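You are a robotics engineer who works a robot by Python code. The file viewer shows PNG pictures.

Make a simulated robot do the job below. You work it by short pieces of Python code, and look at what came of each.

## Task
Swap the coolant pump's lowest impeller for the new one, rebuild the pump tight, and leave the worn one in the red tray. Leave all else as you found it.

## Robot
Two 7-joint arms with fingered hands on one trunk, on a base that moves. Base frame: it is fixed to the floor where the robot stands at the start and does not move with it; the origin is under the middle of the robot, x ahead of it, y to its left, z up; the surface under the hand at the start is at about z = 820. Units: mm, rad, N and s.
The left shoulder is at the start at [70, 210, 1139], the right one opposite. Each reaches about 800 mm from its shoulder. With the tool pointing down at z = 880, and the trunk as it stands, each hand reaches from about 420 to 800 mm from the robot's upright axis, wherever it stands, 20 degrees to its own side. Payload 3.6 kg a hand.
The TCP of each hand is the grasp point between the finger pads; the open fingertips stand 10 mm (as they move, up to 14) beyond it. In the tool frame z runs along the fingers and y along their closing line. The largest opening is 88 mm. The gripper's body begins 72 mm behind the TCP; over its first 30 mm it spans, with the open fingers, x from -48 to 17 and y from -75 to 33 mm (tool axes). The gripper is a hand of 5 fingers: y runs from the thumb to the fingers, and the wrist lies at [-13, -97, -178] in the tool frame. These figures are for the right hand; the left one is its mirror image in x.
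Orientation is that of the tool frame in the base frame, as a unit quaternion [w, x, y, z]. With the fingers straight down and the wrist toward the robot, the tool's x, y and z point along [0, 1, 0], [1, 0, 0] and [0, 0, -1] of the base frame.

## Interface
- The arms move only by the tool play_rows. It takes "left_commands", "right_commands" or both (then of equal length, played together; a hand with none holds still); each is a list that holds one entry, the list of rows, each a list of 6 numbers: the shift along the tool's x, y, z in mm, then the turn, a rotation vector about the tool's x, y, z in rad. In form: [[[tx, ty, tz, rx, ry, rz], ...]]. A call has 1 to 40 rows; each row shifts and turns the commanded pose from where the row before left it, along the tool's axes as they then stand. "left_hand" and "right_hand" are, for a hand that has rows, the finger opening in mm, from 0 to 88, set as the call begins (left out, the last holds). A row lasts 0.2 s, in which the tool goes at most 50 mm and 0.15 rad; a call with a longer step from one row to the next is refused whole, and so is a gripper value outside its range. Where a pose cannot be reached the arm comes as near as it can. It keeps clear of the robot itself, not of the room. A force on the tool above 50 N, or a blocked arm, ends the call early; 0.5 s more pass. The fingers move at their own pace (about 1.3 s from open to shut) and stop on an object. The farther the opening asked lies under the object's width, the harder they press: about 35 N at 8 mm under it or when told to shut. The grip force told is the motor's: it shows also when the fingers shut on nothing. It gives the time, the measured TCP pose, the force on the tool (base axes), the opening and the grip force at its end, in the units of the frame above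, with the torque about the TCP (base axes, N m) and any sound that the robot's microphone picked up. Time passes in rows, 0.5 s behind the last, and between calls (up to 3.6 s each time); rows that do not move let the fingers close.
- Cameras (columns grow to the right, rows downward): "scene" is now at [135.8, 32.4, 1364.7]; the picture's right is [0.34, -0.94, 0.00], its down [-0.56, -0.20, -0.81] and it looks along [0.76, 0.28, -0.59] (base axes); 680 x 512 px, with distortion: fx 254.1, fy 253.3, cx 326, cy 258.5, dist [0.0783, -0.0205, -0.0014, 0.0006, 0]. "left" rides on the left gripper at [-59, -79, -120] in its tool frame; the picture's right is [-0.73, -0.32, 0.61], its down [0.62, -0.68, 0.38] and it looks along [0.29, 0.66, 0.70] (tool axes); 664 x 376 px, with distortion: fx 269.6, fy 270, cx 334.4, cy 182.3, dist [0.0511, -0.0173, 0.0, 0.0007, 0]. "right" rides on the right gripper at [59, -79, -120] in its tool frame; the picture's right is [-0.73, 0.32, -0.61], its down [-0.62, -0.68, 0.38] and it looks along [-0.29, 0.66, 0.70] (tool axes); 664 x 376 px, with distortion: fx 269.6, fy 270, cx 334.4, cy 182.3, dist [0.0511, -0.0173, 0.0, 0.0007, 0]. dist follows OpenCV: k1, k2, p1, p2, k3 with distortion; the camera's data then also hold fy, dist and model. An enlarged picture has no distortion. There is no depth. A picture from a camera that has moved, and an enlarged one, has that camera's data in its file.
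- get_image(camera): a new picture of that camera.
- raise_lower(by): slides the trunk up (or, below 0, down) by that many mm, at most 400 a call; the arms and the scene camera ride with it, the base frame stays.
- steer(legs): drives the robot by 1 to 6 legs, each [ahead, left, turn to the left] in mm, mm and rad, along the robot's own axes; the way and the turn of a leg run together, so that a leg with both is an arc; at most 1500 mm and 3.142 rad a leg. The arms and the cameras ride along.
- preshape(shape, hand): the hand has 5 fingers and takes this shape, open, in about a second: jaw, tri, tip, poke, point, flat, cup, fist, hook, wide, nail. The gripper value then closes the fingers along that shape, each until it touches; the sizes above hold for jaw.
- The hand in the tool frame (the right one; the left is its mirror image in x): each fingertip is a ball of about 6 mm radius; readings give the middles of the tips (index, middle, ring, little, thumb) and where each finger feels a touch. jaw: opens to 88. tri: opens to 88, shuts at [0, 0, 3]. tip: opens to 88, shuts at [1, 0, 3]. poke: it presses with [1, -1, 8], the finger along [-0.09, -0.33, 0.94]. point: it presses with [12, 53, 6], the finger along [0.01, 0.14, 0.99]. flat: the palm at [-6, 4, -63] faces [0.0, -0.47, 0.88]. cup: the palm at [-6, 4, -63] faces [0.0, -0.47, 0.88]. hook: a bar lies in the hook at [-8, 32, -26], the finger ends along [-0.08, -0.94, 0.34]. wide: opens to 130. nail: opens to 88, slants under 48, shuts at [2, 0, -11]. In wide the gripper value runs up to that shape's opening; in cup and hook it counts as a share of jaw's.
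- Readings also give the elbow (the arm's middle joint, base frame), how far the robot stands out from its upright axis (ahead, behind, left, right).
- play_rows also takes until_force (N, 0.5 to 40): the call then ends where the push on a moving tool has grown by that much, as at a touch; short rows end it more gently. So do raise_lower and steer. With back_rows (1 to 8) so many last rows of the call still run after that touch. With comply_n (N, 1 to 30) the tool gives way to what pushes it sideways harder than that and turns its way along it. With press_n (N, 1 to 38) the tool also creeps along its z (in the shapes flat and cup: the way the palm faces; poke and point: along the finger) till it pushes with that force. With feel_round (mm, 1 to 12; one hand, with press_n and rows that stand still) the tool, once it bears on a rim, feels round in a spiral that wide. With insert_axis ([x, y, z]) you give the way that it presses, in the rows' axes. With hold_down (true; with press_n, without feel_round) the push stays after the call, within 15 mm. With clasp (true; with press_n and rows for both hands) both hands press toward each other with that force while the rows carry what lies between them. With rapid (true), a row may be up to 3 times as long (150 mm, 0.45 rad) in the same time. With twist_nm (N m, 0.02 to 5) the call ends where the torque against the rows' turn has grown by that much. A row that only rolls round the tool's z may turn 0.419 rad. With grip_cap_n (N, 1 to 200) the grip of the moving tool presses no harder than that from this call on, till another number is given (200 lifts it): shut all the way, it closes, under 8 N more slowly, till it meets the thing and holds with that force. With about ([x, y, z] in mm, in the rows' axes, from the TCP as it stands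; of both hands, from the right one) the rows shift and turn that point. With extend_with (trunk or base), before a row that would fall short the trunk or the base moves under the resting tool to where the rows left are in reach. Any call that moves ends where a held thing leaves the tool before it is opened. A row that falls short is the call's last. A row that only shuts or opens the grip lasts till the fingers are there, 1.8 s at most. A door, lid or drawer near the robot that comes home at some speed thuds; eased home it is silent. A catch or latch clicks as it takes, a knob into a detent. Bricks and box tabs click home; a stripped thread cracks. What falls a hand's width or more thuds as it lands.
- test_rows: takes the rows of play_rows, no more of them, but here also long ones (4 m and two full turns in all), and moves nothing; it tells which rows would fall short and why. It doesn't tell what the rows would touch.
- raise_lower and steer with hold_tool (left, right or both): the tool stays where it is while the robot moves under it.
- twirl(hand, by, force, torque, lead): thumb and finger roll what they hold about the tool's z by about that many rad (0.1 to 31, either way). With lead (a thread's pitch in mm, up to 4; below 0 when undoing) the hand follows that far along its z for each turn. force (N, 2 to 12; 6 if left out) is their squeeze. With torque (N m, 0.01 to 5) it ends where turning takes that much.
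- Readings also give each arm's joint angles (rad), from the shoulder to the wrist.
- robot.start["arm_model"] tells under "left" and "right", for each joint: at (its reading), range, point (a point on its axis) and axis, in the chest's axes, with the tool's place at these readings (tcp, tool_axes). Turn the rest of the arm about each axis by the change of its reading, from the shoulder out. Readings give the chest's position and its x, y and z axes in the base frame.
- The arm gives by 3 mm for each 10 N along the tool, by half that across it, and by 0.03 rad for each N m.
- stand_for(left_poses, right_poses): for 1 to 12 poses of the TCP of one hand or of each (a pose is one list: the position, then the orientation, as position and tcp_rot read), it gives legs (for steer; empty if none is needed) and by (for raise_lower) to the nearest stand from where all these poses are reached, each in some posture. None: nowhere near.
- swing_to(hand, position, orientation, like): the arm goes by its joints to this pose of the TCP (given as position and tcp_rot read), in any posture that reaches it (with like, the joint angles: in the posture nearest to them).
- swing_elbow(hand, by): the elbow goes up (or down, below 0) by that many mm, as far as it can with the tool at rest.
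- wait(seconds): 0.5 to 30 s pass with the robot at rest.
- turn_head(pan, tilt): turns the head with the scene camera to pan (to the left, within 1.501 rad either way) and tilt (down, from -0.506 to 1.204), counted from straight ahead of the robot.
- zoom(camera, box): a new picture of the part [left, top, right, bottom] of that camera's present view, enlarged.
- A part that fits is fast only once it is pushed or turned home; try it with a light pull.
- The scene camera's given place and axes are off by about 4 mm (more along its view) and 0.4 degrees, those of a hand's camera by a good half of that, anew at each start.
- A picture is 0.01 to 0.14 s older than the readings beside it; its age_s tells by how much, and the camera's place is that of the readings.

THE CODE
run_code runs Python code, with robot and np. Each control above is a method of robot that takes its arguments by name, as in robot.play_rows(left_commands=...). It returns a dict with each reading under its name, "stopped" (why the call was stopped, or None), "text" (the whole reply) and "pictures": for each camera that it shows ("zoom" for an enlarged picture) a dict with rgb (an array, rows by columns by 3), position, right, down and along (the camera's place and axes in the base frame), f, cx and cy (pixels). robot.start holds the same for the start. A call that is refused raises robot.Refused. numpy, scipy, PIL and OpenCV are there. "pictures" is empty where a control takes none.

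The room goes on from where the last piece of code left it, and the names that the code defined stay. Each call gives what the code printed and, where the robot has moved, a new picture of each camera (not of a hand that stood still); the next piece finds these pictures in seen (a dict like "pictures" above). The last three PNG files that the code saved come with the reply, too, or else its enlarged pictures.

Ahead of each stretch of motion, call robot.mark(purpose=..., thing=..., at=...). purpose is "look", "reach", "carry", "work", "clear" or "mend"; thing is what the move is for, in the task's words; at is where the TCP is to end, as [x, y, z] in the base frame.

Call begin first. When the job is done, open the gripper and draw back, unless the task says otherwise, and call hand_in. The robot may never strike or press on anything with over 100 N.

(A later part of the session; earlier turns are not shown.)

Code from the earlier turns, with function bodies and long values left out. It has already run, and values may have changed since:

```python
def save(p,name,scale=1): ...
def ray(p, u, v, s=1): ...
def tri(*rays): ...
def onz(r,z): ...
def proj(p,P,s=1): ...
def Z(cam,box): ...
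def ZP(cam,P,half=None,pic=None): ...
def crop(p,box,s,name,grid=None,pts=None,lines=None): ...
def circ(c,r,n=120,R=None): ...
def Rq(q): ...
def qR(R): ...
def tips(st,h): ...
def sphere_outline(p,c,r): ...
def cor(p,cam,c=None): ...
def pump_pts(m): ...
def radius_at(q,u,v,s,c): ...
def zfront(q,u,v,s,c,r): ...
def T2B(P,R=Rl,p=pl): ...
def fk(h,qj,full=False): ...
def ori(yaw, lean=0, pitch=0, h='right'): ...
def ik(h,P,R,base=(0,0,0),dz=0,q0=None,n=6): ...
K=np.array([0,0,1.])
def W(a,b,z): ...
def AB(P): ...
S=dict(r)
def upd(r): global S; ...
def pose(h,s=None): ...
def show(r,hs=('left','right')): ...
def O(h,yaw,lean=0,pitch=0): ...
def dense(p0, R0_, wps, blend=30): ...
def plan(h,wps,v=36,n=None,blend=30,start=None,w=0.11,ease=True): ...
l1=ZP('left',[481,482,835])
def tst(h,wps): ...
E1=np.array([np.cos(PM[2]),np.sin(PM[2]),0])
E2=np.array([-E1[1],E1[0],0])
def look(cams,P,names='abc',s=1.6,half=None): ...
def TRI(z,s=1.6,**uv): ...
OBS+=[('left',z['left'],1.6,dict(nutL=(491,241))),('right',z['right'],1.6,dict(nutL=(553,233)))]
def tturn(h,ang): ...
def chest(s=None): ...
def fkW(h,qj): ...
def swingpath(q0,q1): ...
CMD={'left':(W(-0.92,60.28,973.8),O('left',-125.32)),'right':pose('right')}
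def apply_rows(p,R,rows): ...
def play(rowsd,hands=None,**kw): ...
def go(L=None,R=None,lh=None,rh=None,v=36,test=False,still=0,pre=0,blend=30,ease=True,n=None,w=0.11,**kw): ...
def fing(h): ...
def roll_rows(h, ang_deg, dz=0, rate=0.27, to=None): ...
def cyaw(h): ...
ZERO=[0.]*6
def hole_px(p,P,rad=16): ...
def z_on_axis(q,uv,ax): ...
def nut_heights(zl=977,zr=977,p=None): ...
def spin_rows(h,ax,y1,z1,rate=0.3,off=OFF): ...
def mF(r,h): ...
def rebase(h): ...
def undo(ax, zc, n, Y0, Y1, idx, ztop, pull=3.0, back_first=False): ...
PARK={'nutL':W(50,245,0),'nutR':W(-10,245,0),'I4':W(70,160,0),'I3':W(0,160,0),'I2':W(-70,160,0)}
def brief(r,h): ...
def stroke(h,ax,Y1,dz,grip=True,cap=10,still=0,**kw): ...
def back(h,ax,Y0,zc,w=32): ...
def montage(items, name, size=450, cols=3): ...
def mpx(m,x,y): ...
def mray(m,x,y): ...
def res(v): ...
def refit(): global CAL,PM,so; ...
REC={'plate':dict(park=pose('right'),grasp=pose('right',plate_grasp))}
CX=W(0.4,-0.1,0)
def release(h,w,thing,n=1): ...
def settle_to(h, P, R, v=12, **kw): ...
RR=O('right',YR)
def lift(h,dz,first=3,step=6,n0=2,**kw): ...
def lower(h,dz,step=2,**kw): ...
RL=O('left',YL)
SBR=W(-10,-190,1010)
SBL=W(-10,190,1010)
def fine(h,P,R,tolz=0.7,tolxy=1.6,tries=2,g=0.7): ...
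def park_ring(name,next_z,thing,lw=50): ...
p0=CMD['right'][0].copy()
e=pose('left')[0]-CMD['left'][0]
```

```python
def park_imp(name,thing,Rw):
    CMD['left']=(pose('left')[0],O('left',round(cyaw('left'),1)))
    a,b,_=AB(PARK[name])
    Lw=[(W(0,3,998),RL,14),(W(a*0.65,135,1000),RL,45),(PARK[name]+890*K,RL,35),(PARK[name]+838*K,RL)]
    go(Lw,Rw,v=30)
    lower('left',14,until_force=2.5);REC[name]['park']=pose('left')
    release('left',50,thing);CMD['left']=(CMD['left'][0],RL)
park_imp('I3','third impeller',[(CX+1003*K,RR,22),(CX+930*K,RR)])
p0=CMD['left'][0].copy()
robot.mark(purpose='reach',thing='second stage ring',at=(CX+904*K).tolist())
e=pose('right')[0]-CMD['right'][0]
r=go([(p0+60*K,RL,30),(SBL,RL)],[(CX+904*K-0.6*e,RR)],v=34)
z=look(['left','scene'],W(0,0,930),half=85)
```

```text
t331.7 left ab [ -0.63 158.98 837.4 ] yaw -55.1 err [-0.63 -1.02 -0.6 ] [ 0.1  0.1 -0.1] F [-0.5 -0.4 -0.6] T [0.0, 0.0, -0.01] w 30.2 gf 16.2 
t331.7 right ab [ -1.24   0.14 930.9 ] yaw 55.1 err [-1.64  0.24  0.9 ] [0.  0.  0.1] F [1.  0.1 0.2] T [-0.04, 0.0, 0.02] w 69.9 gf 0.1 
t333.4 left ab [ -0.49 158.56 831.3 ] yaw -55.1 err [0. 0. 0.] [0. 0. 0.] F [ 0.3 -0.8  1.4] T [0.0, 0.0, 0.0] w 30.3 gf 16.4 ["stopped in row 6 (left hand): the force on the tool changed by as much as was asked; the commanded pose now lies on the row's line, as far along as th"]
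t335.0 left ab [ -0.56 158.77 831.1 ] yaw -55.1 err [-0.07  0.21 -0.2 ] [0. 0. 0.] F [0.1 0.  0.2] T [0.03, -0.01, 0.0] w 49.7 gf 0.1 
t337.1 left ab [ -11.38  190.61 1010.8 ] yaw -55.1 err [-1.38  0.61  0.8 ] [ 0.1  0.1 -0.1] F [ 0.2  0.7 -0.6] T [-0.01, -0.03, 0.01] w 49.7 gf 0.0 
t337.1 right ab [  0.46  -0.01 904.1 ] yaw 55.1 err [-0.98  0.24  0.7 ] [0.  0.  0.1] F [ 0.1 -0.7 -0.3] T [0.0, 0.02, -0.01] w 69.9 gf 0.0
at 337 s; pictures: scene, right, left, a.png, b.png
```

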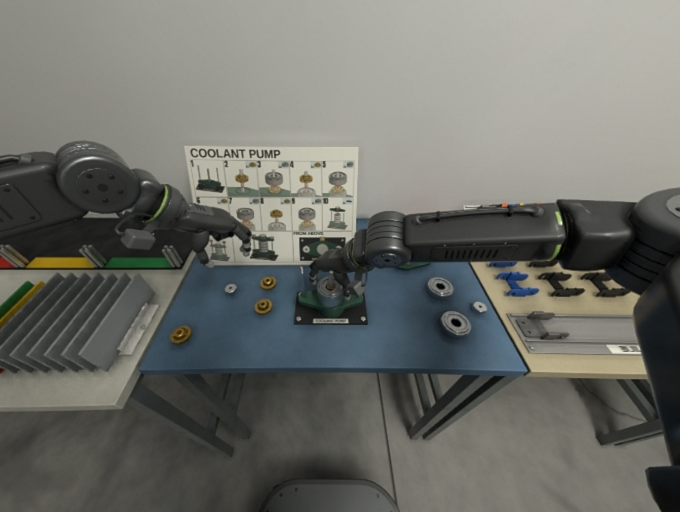

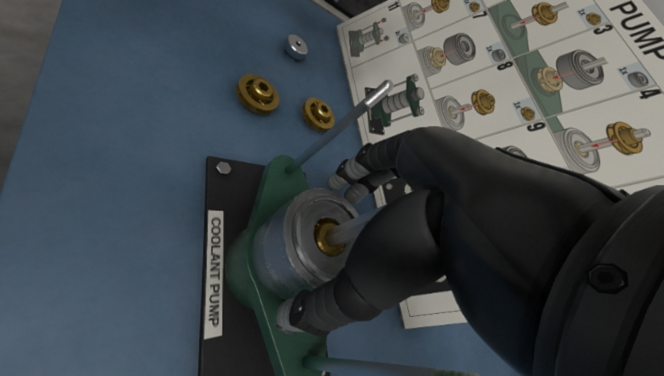

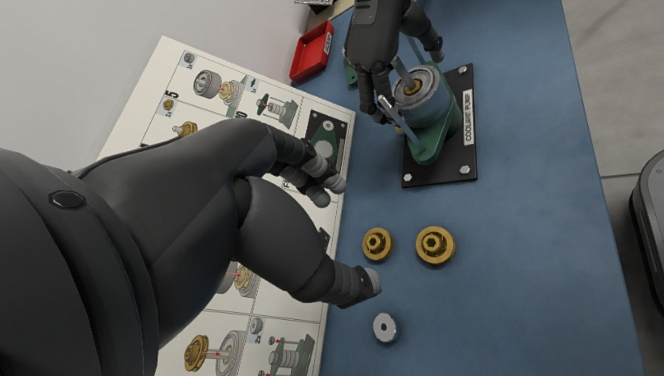

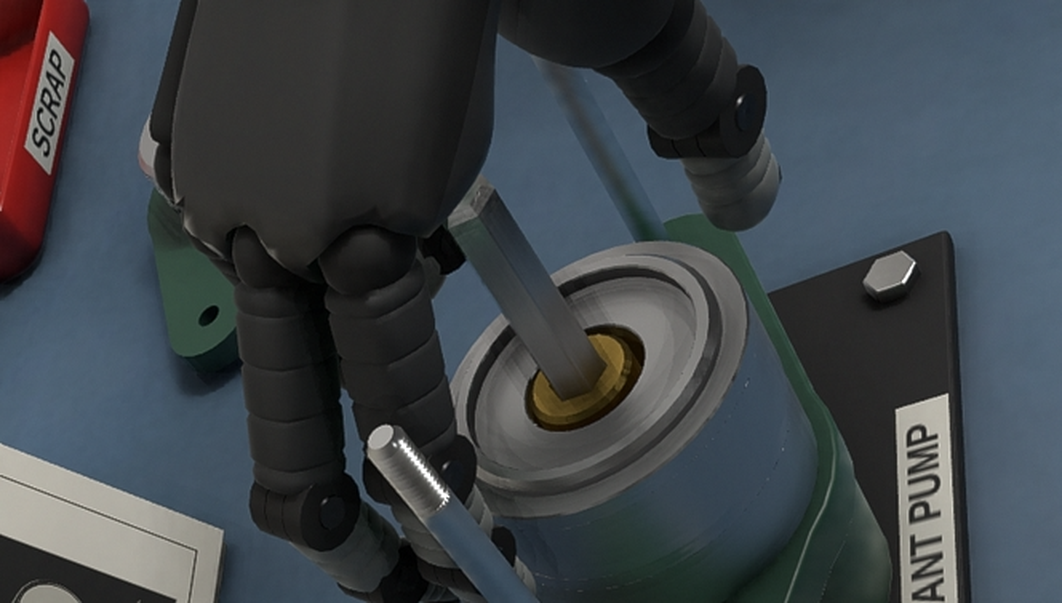

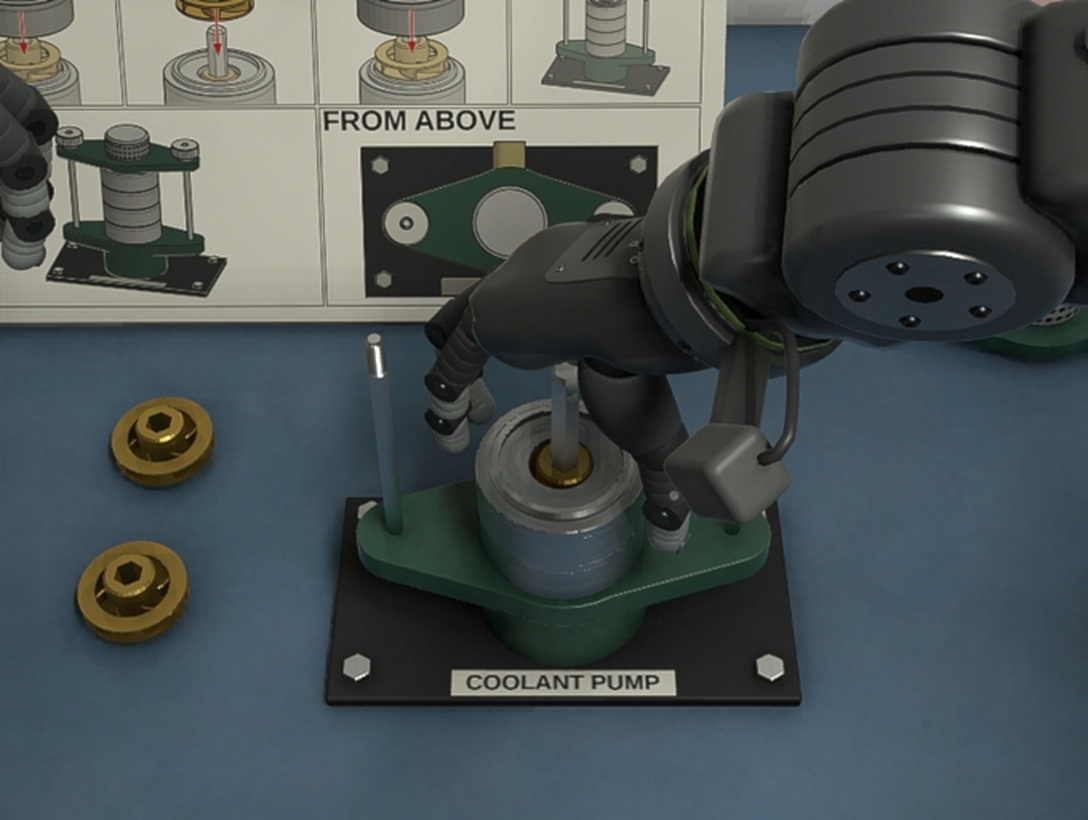

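```python
r=play({'right':[ZERO]*5},{'right':0},grip_cap_n=15);fing('right')
REC['R2']=dict(grasp=pose('right'),pic=ZP('right',W(0,0,905),half=85))
robot.mark(purpose='carry',thing='second stage ring',at=(PARK['R2']+838*K).tolist())
r=lift('right',94,until_force=10)
if not r['stopped'] and r['right_grip_width']>44:
    park_ring('R2',898.1,'second stage ring')
    p0=CMD['right'][0].copy();CMD['right']=(p0,RR)
    robot.mark(purpose='reach',thing='second impeller',at=(CX+898*K).tolist())
    e=pose('left')[0]-CMD['left'][0]
    r=go([(CX+906*K-0.6*e,RL)],[(p0+60*K,RR,30),(SBR,RR)],v=34)
    e=pose('left')[0]-CMD['left'][0]
    r=go([(CX+898.1*K-0.8*e,RL)],n=4,ease=False,until_force=3)
z=look(['left','right','scene'],W(0,0,925),half=75)
```

```text
t339.0 right ab [  0.56  -0.03 904.1 ] yaw 55.1 err [-0.89  0.22  0.7 ] [0.  0.  0.1] F [0.1 0.  0.2] T [-0.05, 0.03, 0.02] w 51.8 gf 14.8 
  tips [[8.0, 31.1, 3.8], [-7.0, 32.2, 2.6], [-20.7, -6.1, -51.7], [-30.3, -7.1, -57.0], [0.3, -32.0, 2.7]] touch [[6.1, 28.2, 4.2], [-5.5, 28.5, 3.0], None, None, [0.7, -28.6, 3.4]]
t343.5 right ab [ -0.64   1.46 997.1 ] yaw 55.1 err [-2.08  1.72 -0.3 ] [ 0.1 -0.   0.1] F [-0.5 -0.1 -1.5] T [0.01, -0.02, 0.0] w 51.0 gf 14.0 
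t346.8 left ab [ -0.21   1.6  920.5 ] yaw -55.1 err [-0.61  1.7  -1.6 ] [ 0.2  0.2 -0.1] F [0.2 0.5 0.3] T [-0.02, 0.01, 0.0] w 49.7 gf 0.1 
t346.8 right ab [  50.95 -172.13  844.5 ] yaw 55.2 err [-1.05 -0.13 -0.5 ] [0.1 0.1 0.2] F [-0.2 -0.6 -1.6] T [0.01, 0.0, 0.01] w 49.4 gf 15.0 
t348.6 right ab [  51.58 -171.31  837.3 ] yaw 55.1 err [0. 0. 0.] [0. 0. 0.] F [ 1.2  0.3 -0.1] T [0.03, -0.01, 0.0] w 48.3 gf 14.9 ["stopped in row 6 (right hand): the force on the tool changed by as much as was asked; the commanded pose now lies on the row's line, as far along as t"]
t350.2 right ab [  51.64 -170.92  837.5 ] yaw 55.2 err [0.06 0.4  0.2 ] [0.  0.1 0.1] F [ 0.  -0.1  0. ] T [0.0, -0.01, 0.01] w 70.6 gf 0.0 
t352.3 left ab [  2.14   0.44 905.  ] yaw -55.1 err [ 1.32  1.57 -1.9 ] [ 0.2  0.2 -0.1] F [-0.7  0.1  0.5] T [-0.02, 0.04, -0.02] w 49.7 gf 0.1 
t352.3 right ab [ -12.55 -191.18 1009.4 ] yaw 55.0 err [-2.55 -1.18 -0.6 ] [0.1 0.1 0. ] F [-0.3  0.3 -0.7] T [0.0, -0.05, 0.01] w 70.6 gf 0.2 
t353.4 left ab [ -0.94   0.8  897.9 ] yaw -55.1 err [-0.28  2.16 -1.72] [ 0.2  0.2 -0.1] F [-1.2 -0.9  0.3] T [0.03, 0.01, 0.02] w 49.7 gf 0.0
at 353 s; pictures: scene, right, left, a.png, b.png, c.png
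```

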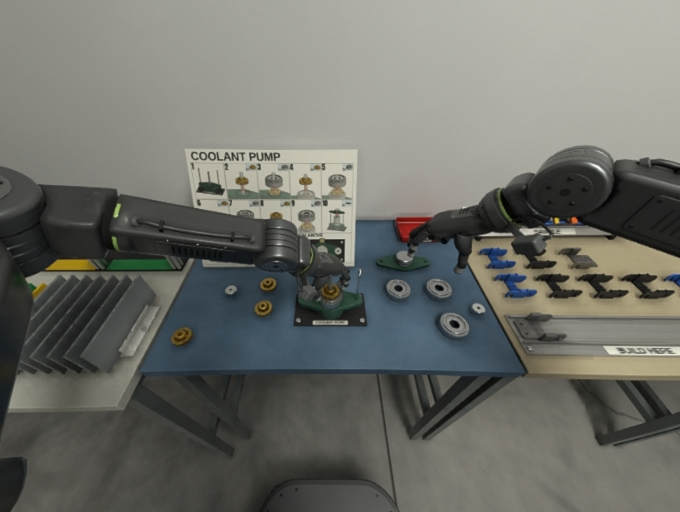

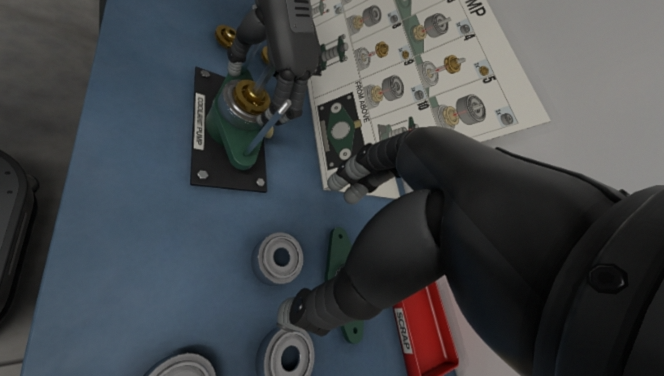

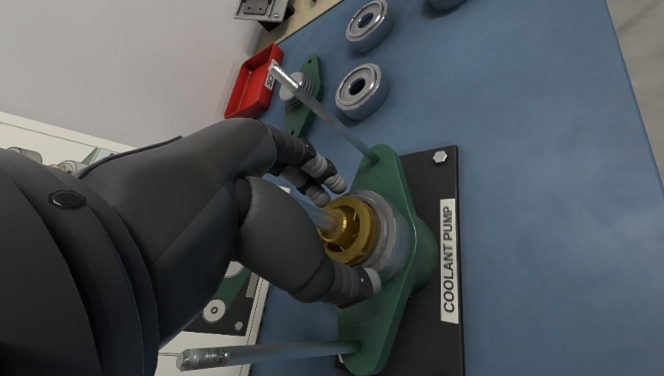

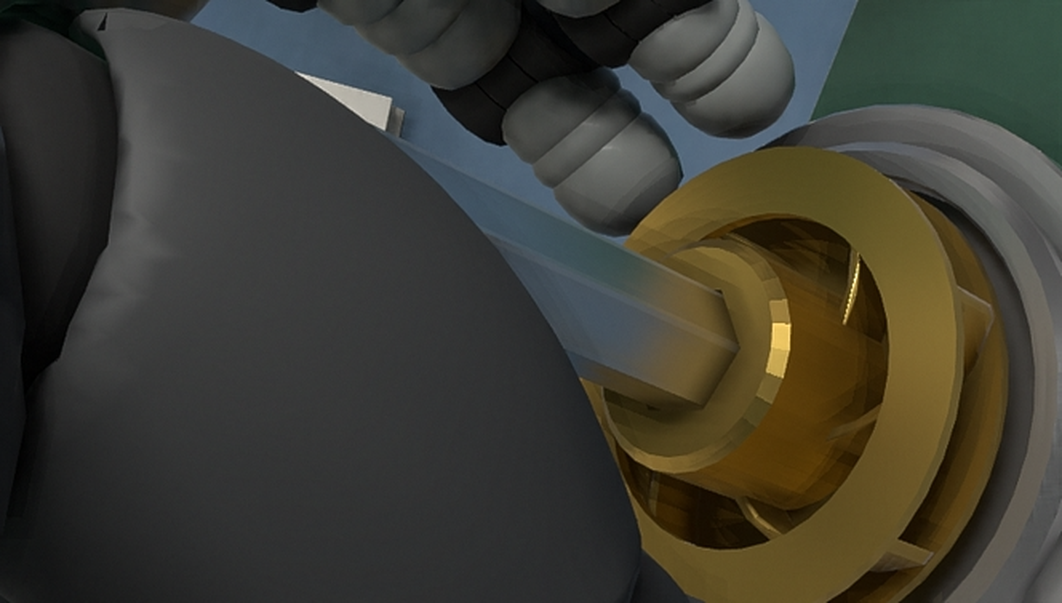

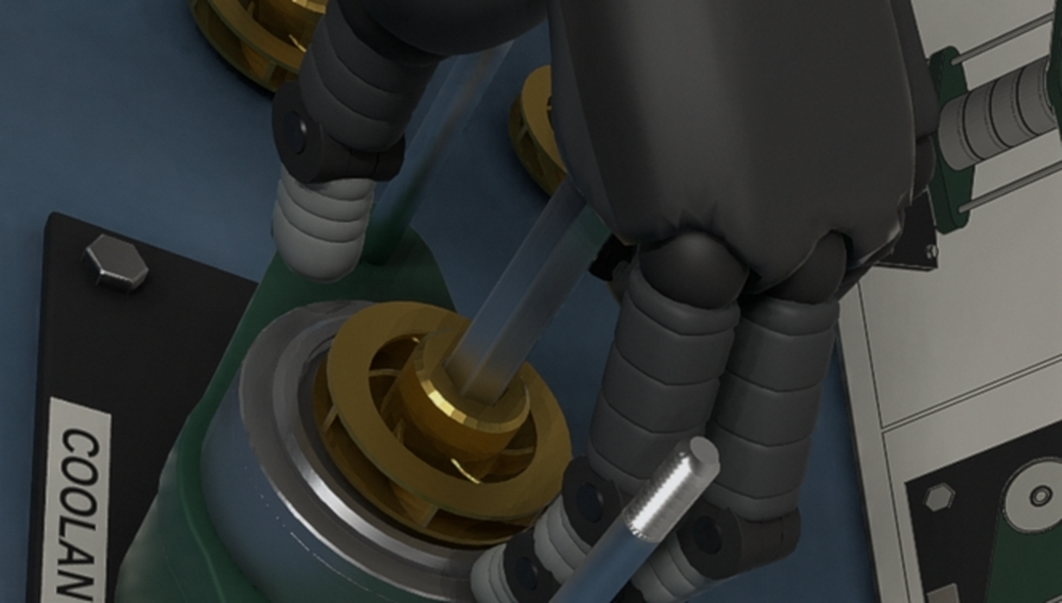

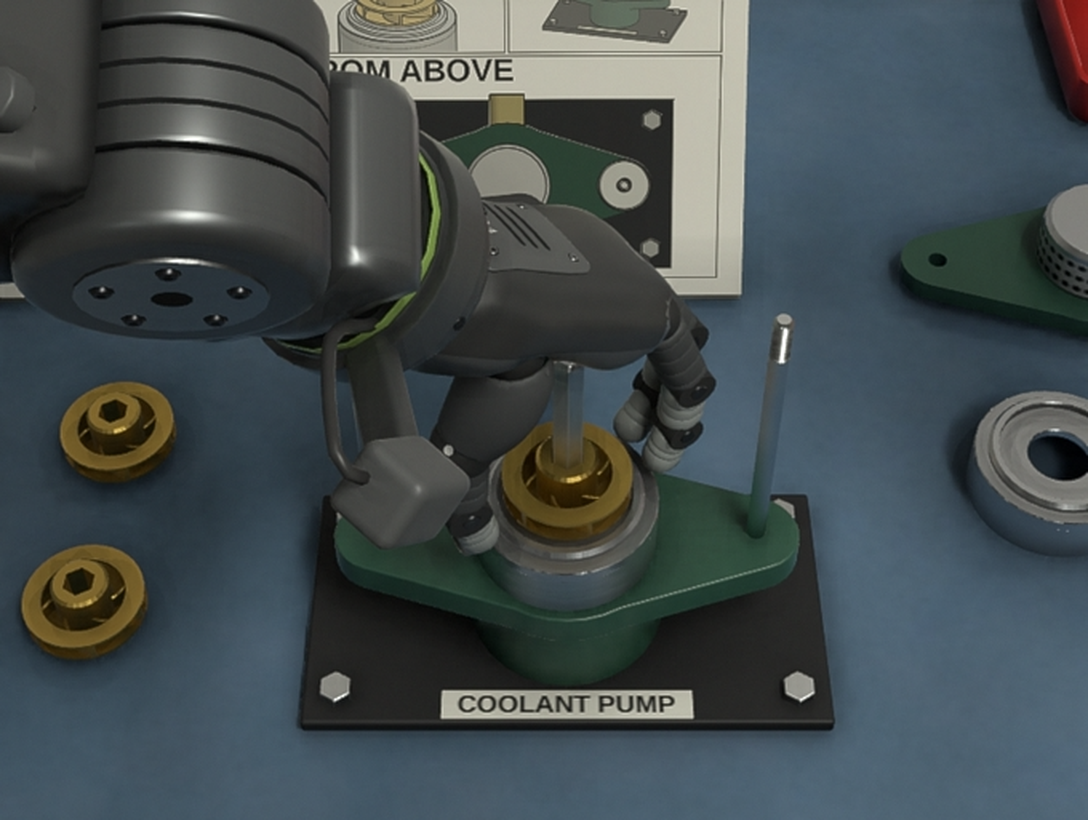

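```python
r=play({'left':[ZERO]*7},{'left':0},grip_cap_n=16);fing('left')
REC['I2']=dict(grasp=pose('left'))
robot.mark(purpose='carry',thing='second impeller',at=(PARK['I2']+832*K).tolist())
r=lift('left',73,first=1.5,n0=2,step=2.8,until_force=6,comply_n=1.5);fing('left')
REC['I2']['free']=pose('left')
z=look(['left','right'],pose('left')[0],half=60)
```

```text
t356.0 left ab [  0.05  -0.05 898.7 ] yaw -55.1 err [ 0.7   1.31 -0.92] [ 0.2  0.1 -0.1] F [ 0.3 -1.2  0.8] T [-0.03, -0.05, 0.01] w 29.6 gf 15.6 
  tips [[-8.7, 22.1, 4.3], [8.1, 23.5, 3.9], [20.6, -3.1, -53.6], [30.8, -5.8, -58.4], [0.0, -22.2, 2.4]] touch [[-5.9, 18.4, 3.7], [6.8, 20.6, 3.5], None, None, [0.0, -17.3, 1.7]]
t361.8 left ab [ -0.88   0.49 971.6 ] yaw -55.1 err [0. 0. 0.] [0. 0. 0.] F [ 0.   0.  -0.4] T [-0.01, 0.0, -0.01] w 29.4 gf 15.9 
  tips [[-8.5, 21.1, 3.8], [8.1, 23.5, 3.9], [21.6, -3.2, -55.1], [31.1, -4.9, -59.9], [0.0, -22.2, 2.4]] touch [[-6.3, 17.1, 3.9], [7.6, 18.7, 2.8], None, None, [0.9, -18.4, 2.5]]
at 362 s; pictures: scene, left, a.png, b.png
```

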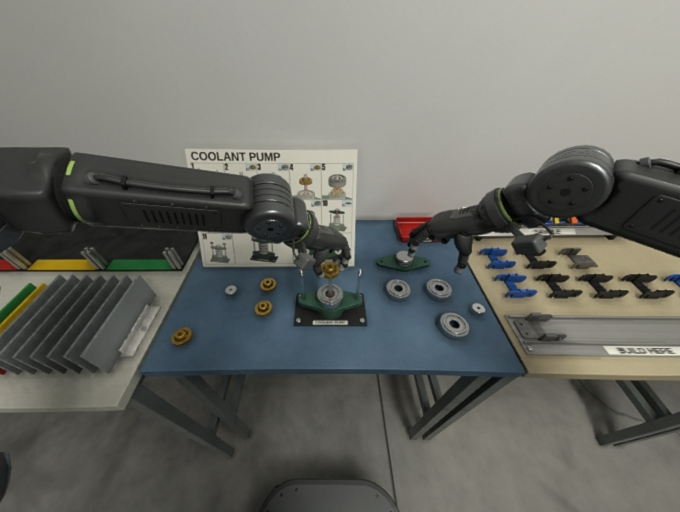

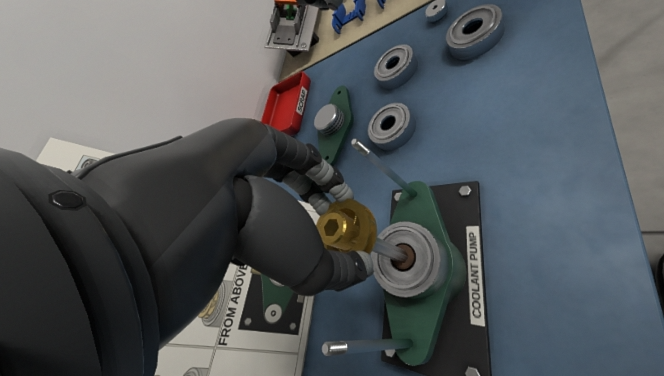

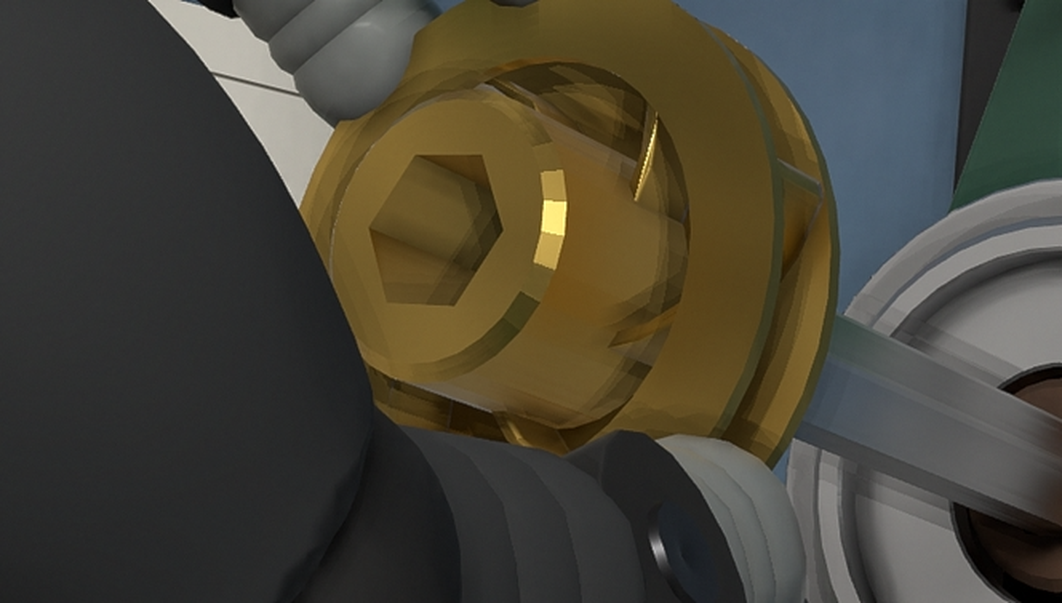

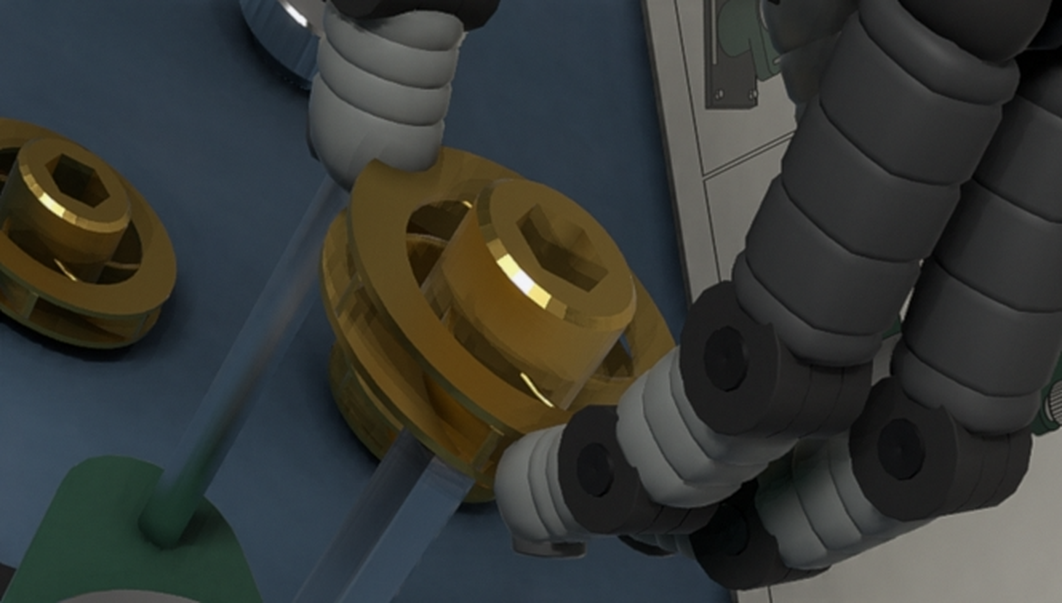

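```python
BASE=(125,106,8.25);print(S['chest position'])
def tcp_for(G,R,g=(0,0,3.2)): return np.array(G)-R@np.array(g)
for h,yaw,z_ in (('right',75,882.5),('right',92,875.5),('right',92,1000),('left',-92,875.5),('left',-92,1000)):
    R_=O(h,yaw,18);qj,e,m_,el=ik(h,tcp_for(CX+z_*K,R_),R_,BASE,0,q0=S[h+'_joint angles'],n=1);print(h,yaw,z_,qj,round(e,2),round(m_,2),AB(el))
R_=O('left',-42,18);qj,e,m_,el=ik('left',W(-71,321,832),R_,BASE,0,q0=S['left_joint angles'],n=1);print(qj,e,m_,AB(el))
RL1=O('right',75,18);RW=O('right',92,18)
go(R=[(tcp_for(CX+1000*K,RL1),RL1,20),(tcp_for(CX+882.5*K,RL1),RL1)],test=True)
go(R=[(tcp_for(CX+1000*K,RW),RW,20),(tcp_for(CX+875.5*K,RW),RW)],test=True)
```

```text
[124.6, 106.1, 1141.8]
right 75 882.5 [ 1.53  0.52 -1.8   1.55  2.13 -0.83 -0.47] 0.0 0.59 [-130.09 -337.9  1121.92]
right 92 875.5 [ 1.52  0.41 -1.8   1.35  2.29 -1.04 -0.84] 0.0 0.37 [-117.61 -305.56 1116.79]
right 92 1000 [ 1.8   0.42 -1.84  1.4   2.48 -1.15 -0.76] 0.0 0.26 [-124.38 -309.94 1197.55]
left -92 875.5 [ 1.55  0.4  -1.85  1.35  2.34 -1.02 -0.86] 0.0 0.4 [-114.4   305.37 1124.34]
left -92 1000 [ 1.8   0.42 -1.83  1.4   2.48 -1.15 -0.75] 0.0 0.27 [-122.08  311.7  1197.62]
[ 1.17  1.48 -1.61  1.85  2.11 -0.72 -0.65] 0.0012557810777366232 0.6665841919711777 [-353.68  514.49 1116.16]
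10 every row is in reach
right 
12 every row is in reach
right
at 362 s; pictures: scene
```

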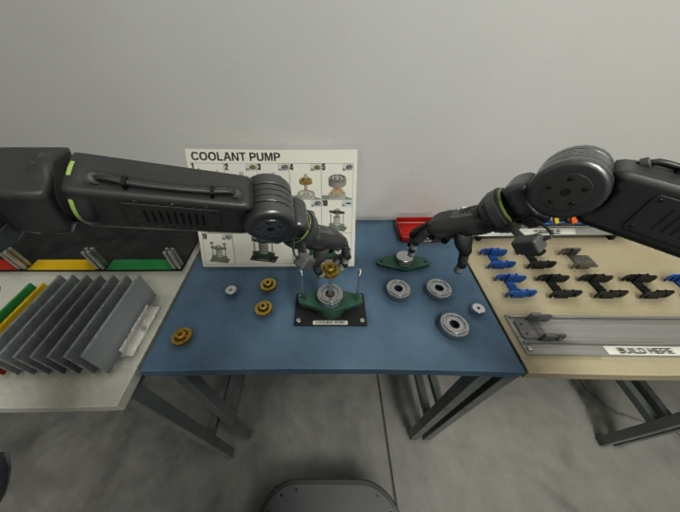

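```python
robot.mark(purpose='carry',thing='second impeller',at=(PARK['I2']+832*K).tolist())
park_imp('I2','second impeller',[(tcp_for(CX+1003*K,RL1),RL1,22),(tcp_for(CX+968*K,RL1),RL1)])
p0=CMD['left'][0].copy()
robot.mark(purpose='reach',thing='lowest stage ring',at=tcp_for(CX+882.5*K,RL1).tolist())
e=pose('right')[0]-CMD['right'][0]
SBL2=W(-30,200,960)
r=go([(p0+50*K,RL,30),(SBL2,RL)],[(tcp_for(CX+915*K,RL1)-0.6*e,RL1)],rh=64,v=24)
z=look(['left','right','scene'],W(0,0,930),half=85)
```

```text
t365.6 left ab [-70.08 159.72 837.5 ] yaw -55.1 err [-0.08 -0.28 -0.5 ] [ 0.1  0.1 -0.1] F [-0.2  0.  -1.1] T [0.01, -0.02, -0.01] w 29.4 gf 16.1 
t365.6 right ab [ -1.09   1.13 971.1 ] yaw 74.9 err [-2.45  1.48  0.06] [-0.2 -0.1 -0.1] F [-0.3 -0.2 -0.6] T [0.02, 0.01, -0.01] w 70.6 gf 0.1 
t367.2 left ab [-69.09 158.87 833.3 ] yaw -55.1 err [0. 0. 0.] [0. 0. 0.] F [-0.3  0.3  0.8] T [-0.01, 0.01, -0.03] w 29.4 gf 15.7 ["stopped in row 6 (left hand): the force on the tool changed by as much as was asked; the commanded pose now lies on the row's line, as far along as th"]
t368.8 left ab [-69.03 159.26 833.  ] yaw -55.1 err [ 0.06  0.4  -0.3 ] [0. 0. 0.] F [-0.   0.   0.1] T [-0.03, 0.01, -0.01] w 51.3 gf 0.1 
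t371.7 left ab [-31.03 199.91 959.5 ] yaw -55.1 err [-1.03 -0.09 -0.5 ] [ 0.1  0.1 -0.1] F [-0.4 -0.7 -0.5] T [-0.01, 0.0, -0.01] w 50.6 gf 0.1 
t371.7 right ab [  0.62  -1.66 918.6 ] yaw 74.9 err [-2.21 -0.47  0.65] [-0.2 -0.1 -0.1] F [ 0.2 -0.2  0. ] T [0.02, -0.03, 0.03] w 63.6 gf 0.0
at 372 s; pictures: scene, right, left, a.png, b.png, c.png
```

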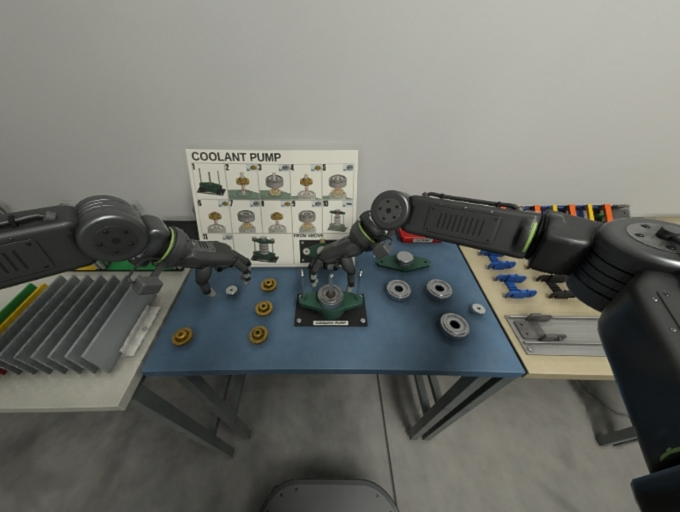

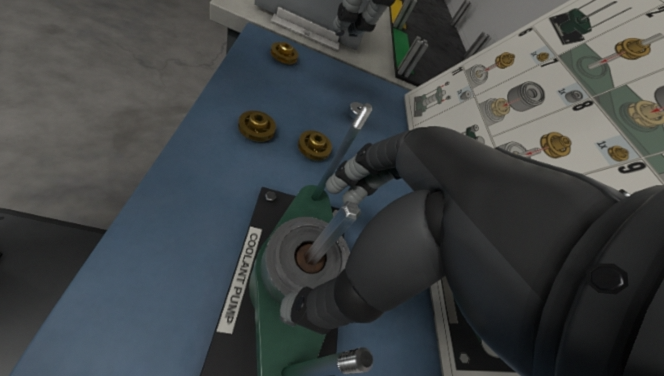

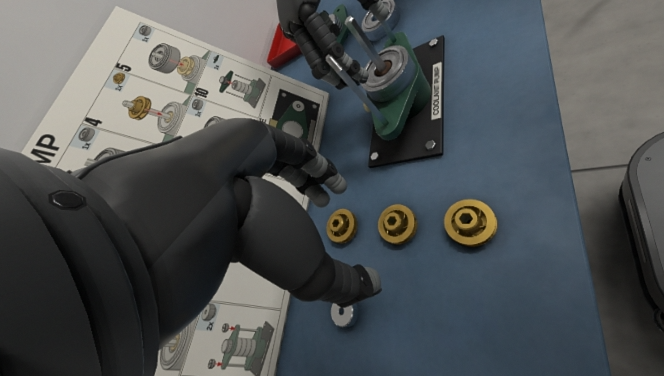

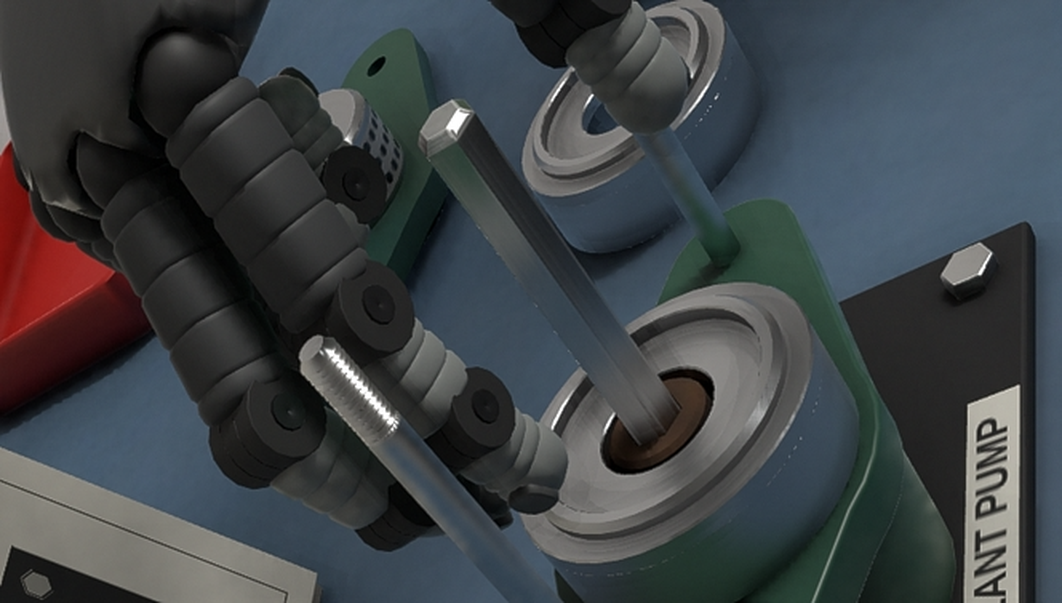

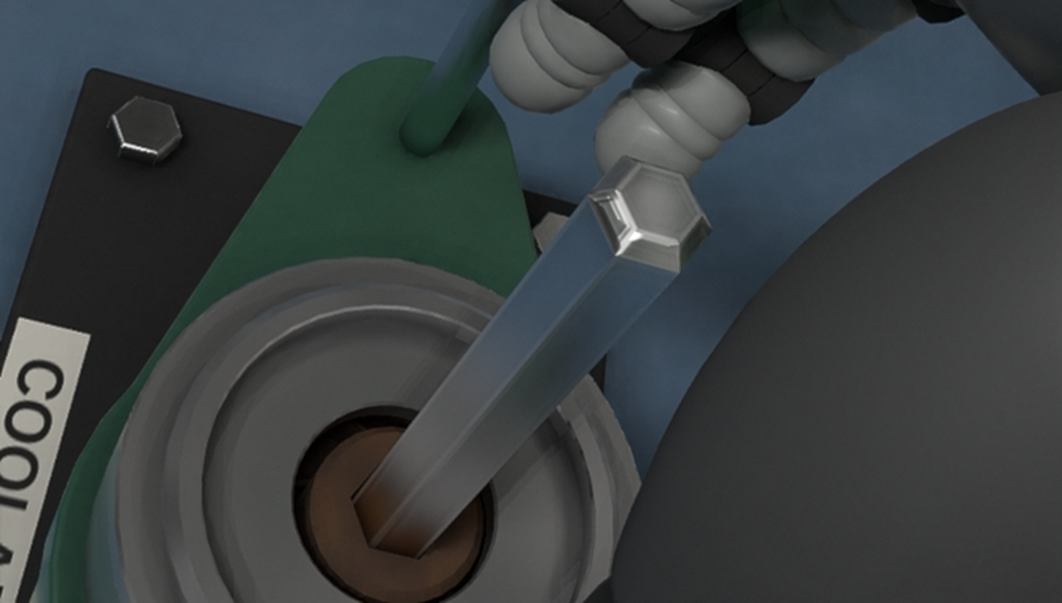

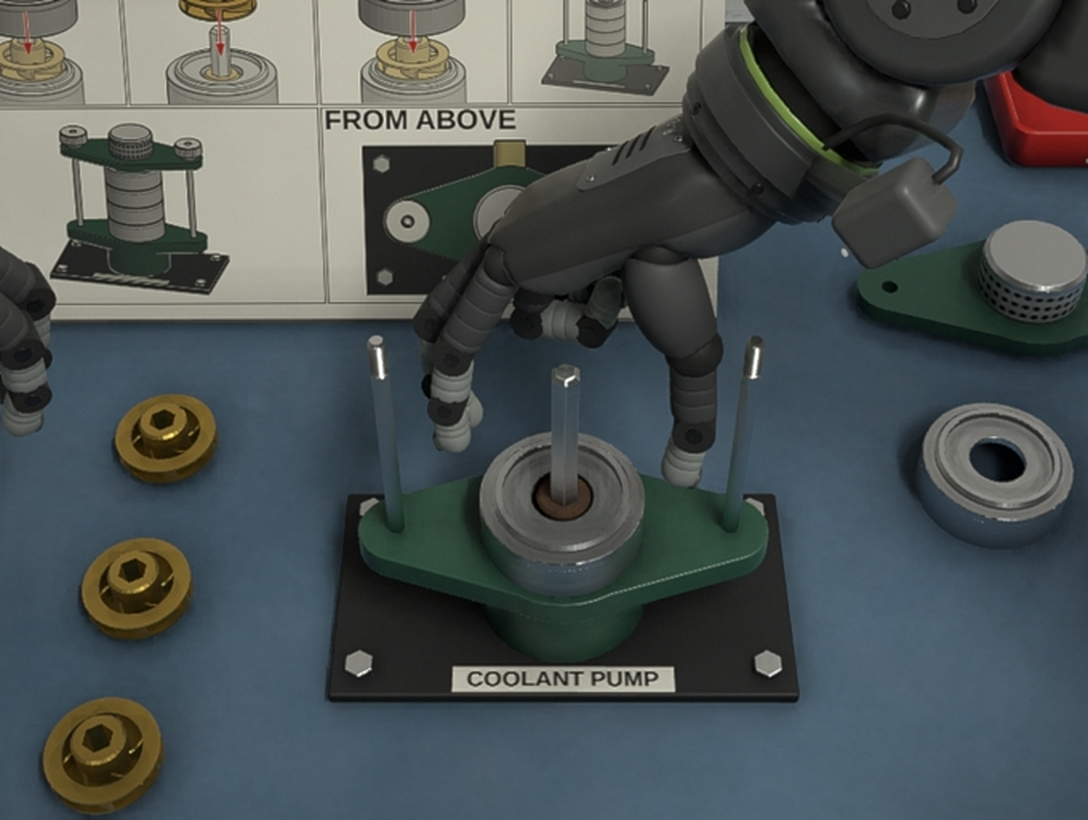

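```python
OBS.append(('right',z['right'],1.6,{'shaft':(660,200)}))
e=pose('right')[0]-CMD['right'][0]
r=go(R=[(tcp_for(CX+882.5*K,RL1)-0.8*e,RL1)],n=8,ease=False,until_force=4)
z=look(['left','right','scene'],W(0,0,925),half=85)
if not r['stopped']:
    r=play({'right':[ZERO]*5},{'right':0},grip_cap_n=15);fing('right')
    REC['R1']=dict(grasp=pose('right'),pic=ZP('right',W(0,0,885),half=85))
    robot.mark(purpose='carry',thing='lowest stage ring',at=(PARK['R1']+838*K).tolist())
    r=lift('right',30,until_force=8);fing('right')
```

```text
t373.8 right ab [ -0.17  -0.83 886.  ] yaw 74.9 err [-3.29 -0.85  0.98] [-0.2 -0.1 -0.1] F [-0.5 -0.2  0.2] T [-0.01, -0.02, 0.01] w 63.6 gf 0.1 
t375.8 right ab [ -0.08  -0.94 886.2 ] yaw 75.0 err [-3.21 -0.96  1.18] [-0.3  0.  -0. ] F [-0.  -0.3  0.3] T [-0.09, 0.01, 0.02] w 49.0 gf 14.5 
  tips [[7.3, 32.1, 3.1], [-6.8, 33.1, 3.2], [-20.5, -5.2, -53.9], [-29.9, -6.4, -57.3], [-0.1, -31.1, 2.6]] touch [[6.3, 29.3, 2.5], [-7.3, 30.2, 3.9], None, None, [1.1, -27.3, 2.8]]
t377.6 right ab [  0.28   0.82 916.5 ] yaw 74.9 err [-2.85  0.8   1.48] [-0.2 -0.1 -0.1] F [ 0.4  0.4 -1.5] T [0.01, 0.0, -0.02] w 48.8 gf 15.4 
  tips [[7.3, 32.3, 3.2], [-6.8, 33.1, 3.2], [-20.6, -3.5, -54.3], [-31.0, -5.2, -60.0], [1.8, -30.5, 2.4]] touch [[6.6, 28.6, 3.3], [-7.2, 30.2, 4.1], None, None, [-0.9, -26.3, 3.2]]
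at 378 s; pictures: scene, right, a.png, b.png, c.png
```

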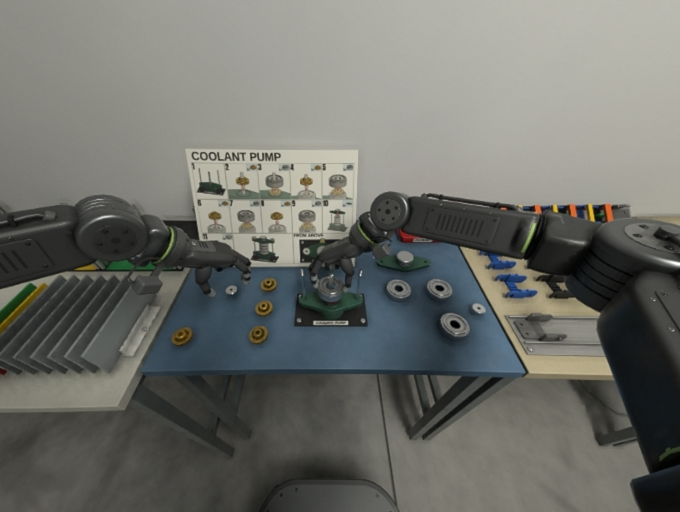

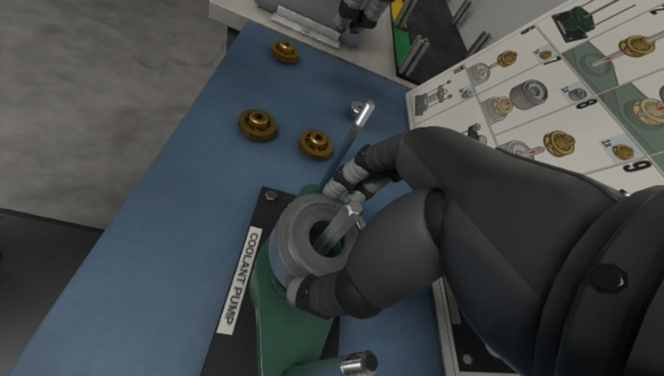

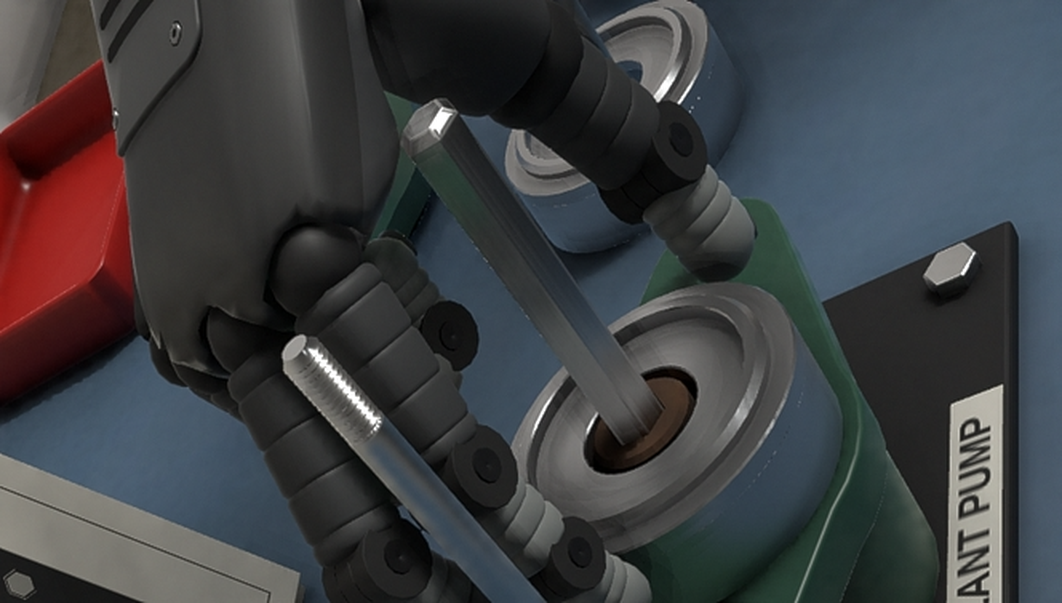

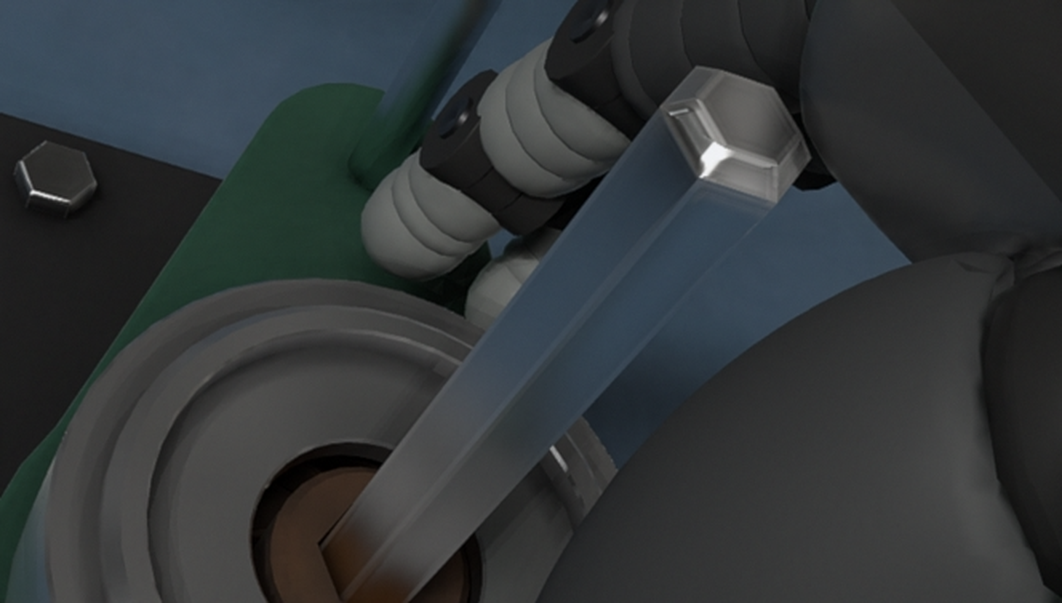

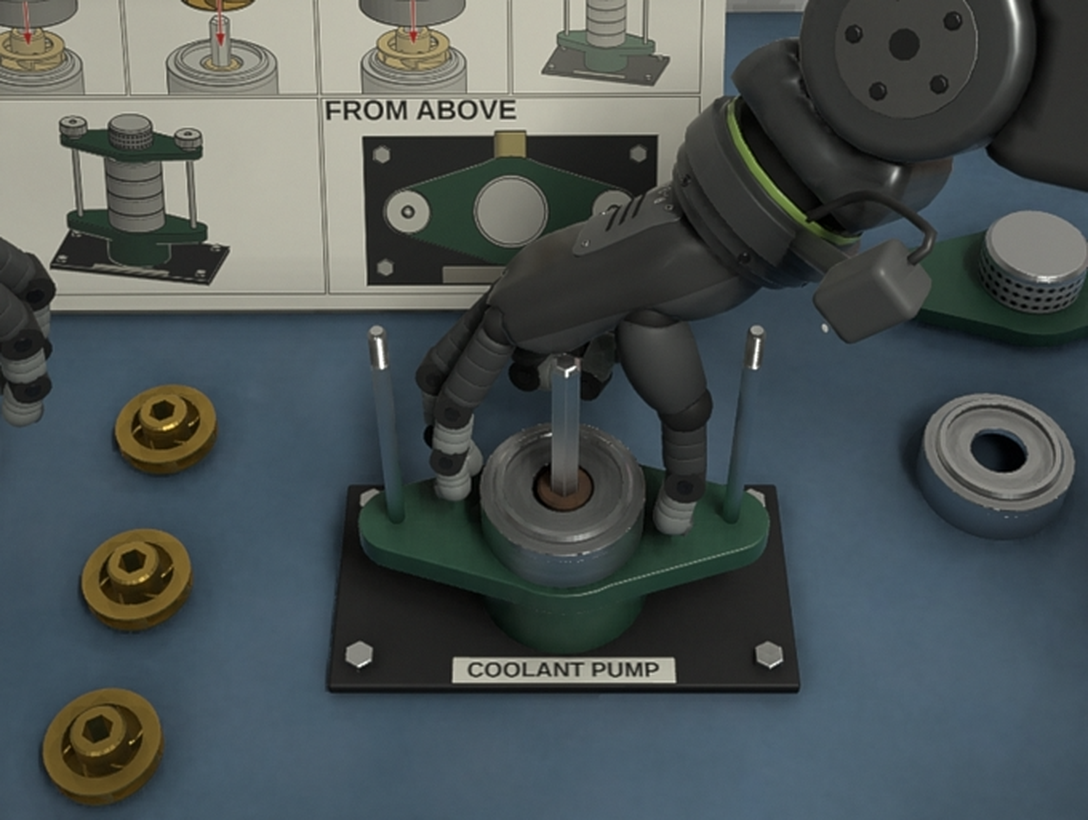

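```python
def hexfit(rays,z_):
    P_=np.array([AB(onz(r_,z_)) for r_ in rays]);c=P_.mean(0)
    d=(P_-c)[:,0]+1j*(P_-c)[:,1]
    return c,np.degrees(np.angle((d**6).sum()))/6,np.abs(d).mean()
q=cor(l1,'left')
print('new imp (left cam, earlier)',hexfit([ray(q,*uv,2) for uv in ((645,291),(707,292),(738,332),(710,373),(648,373),(616,332))],843))
items=[]
for cam,P_,wm in (('scene',W(-71,321,842),14),('right',W(-71,321,842),14),('scene',CX+954*K,9),('right',CX+954*K,9),('left',CX+954*K,9)):
    p=ZP(cam,P_);q=cor(p,cam);items.append((q,P_,int(wm*p['f']/np.dot(P_-q['position'],q['along']))))
m=montage(items,'a.png',size=480)
save(Z('scene',[0,250,200,400]),'b.png',1.6)
```

```text
new imp (left cam, earlier) (array([-70.78, 320.88, 843.  ]), np.float64(-9.250988095127452), np.float64(5.482267183002712))
at 378 s; pictures: a.png, b.png
```

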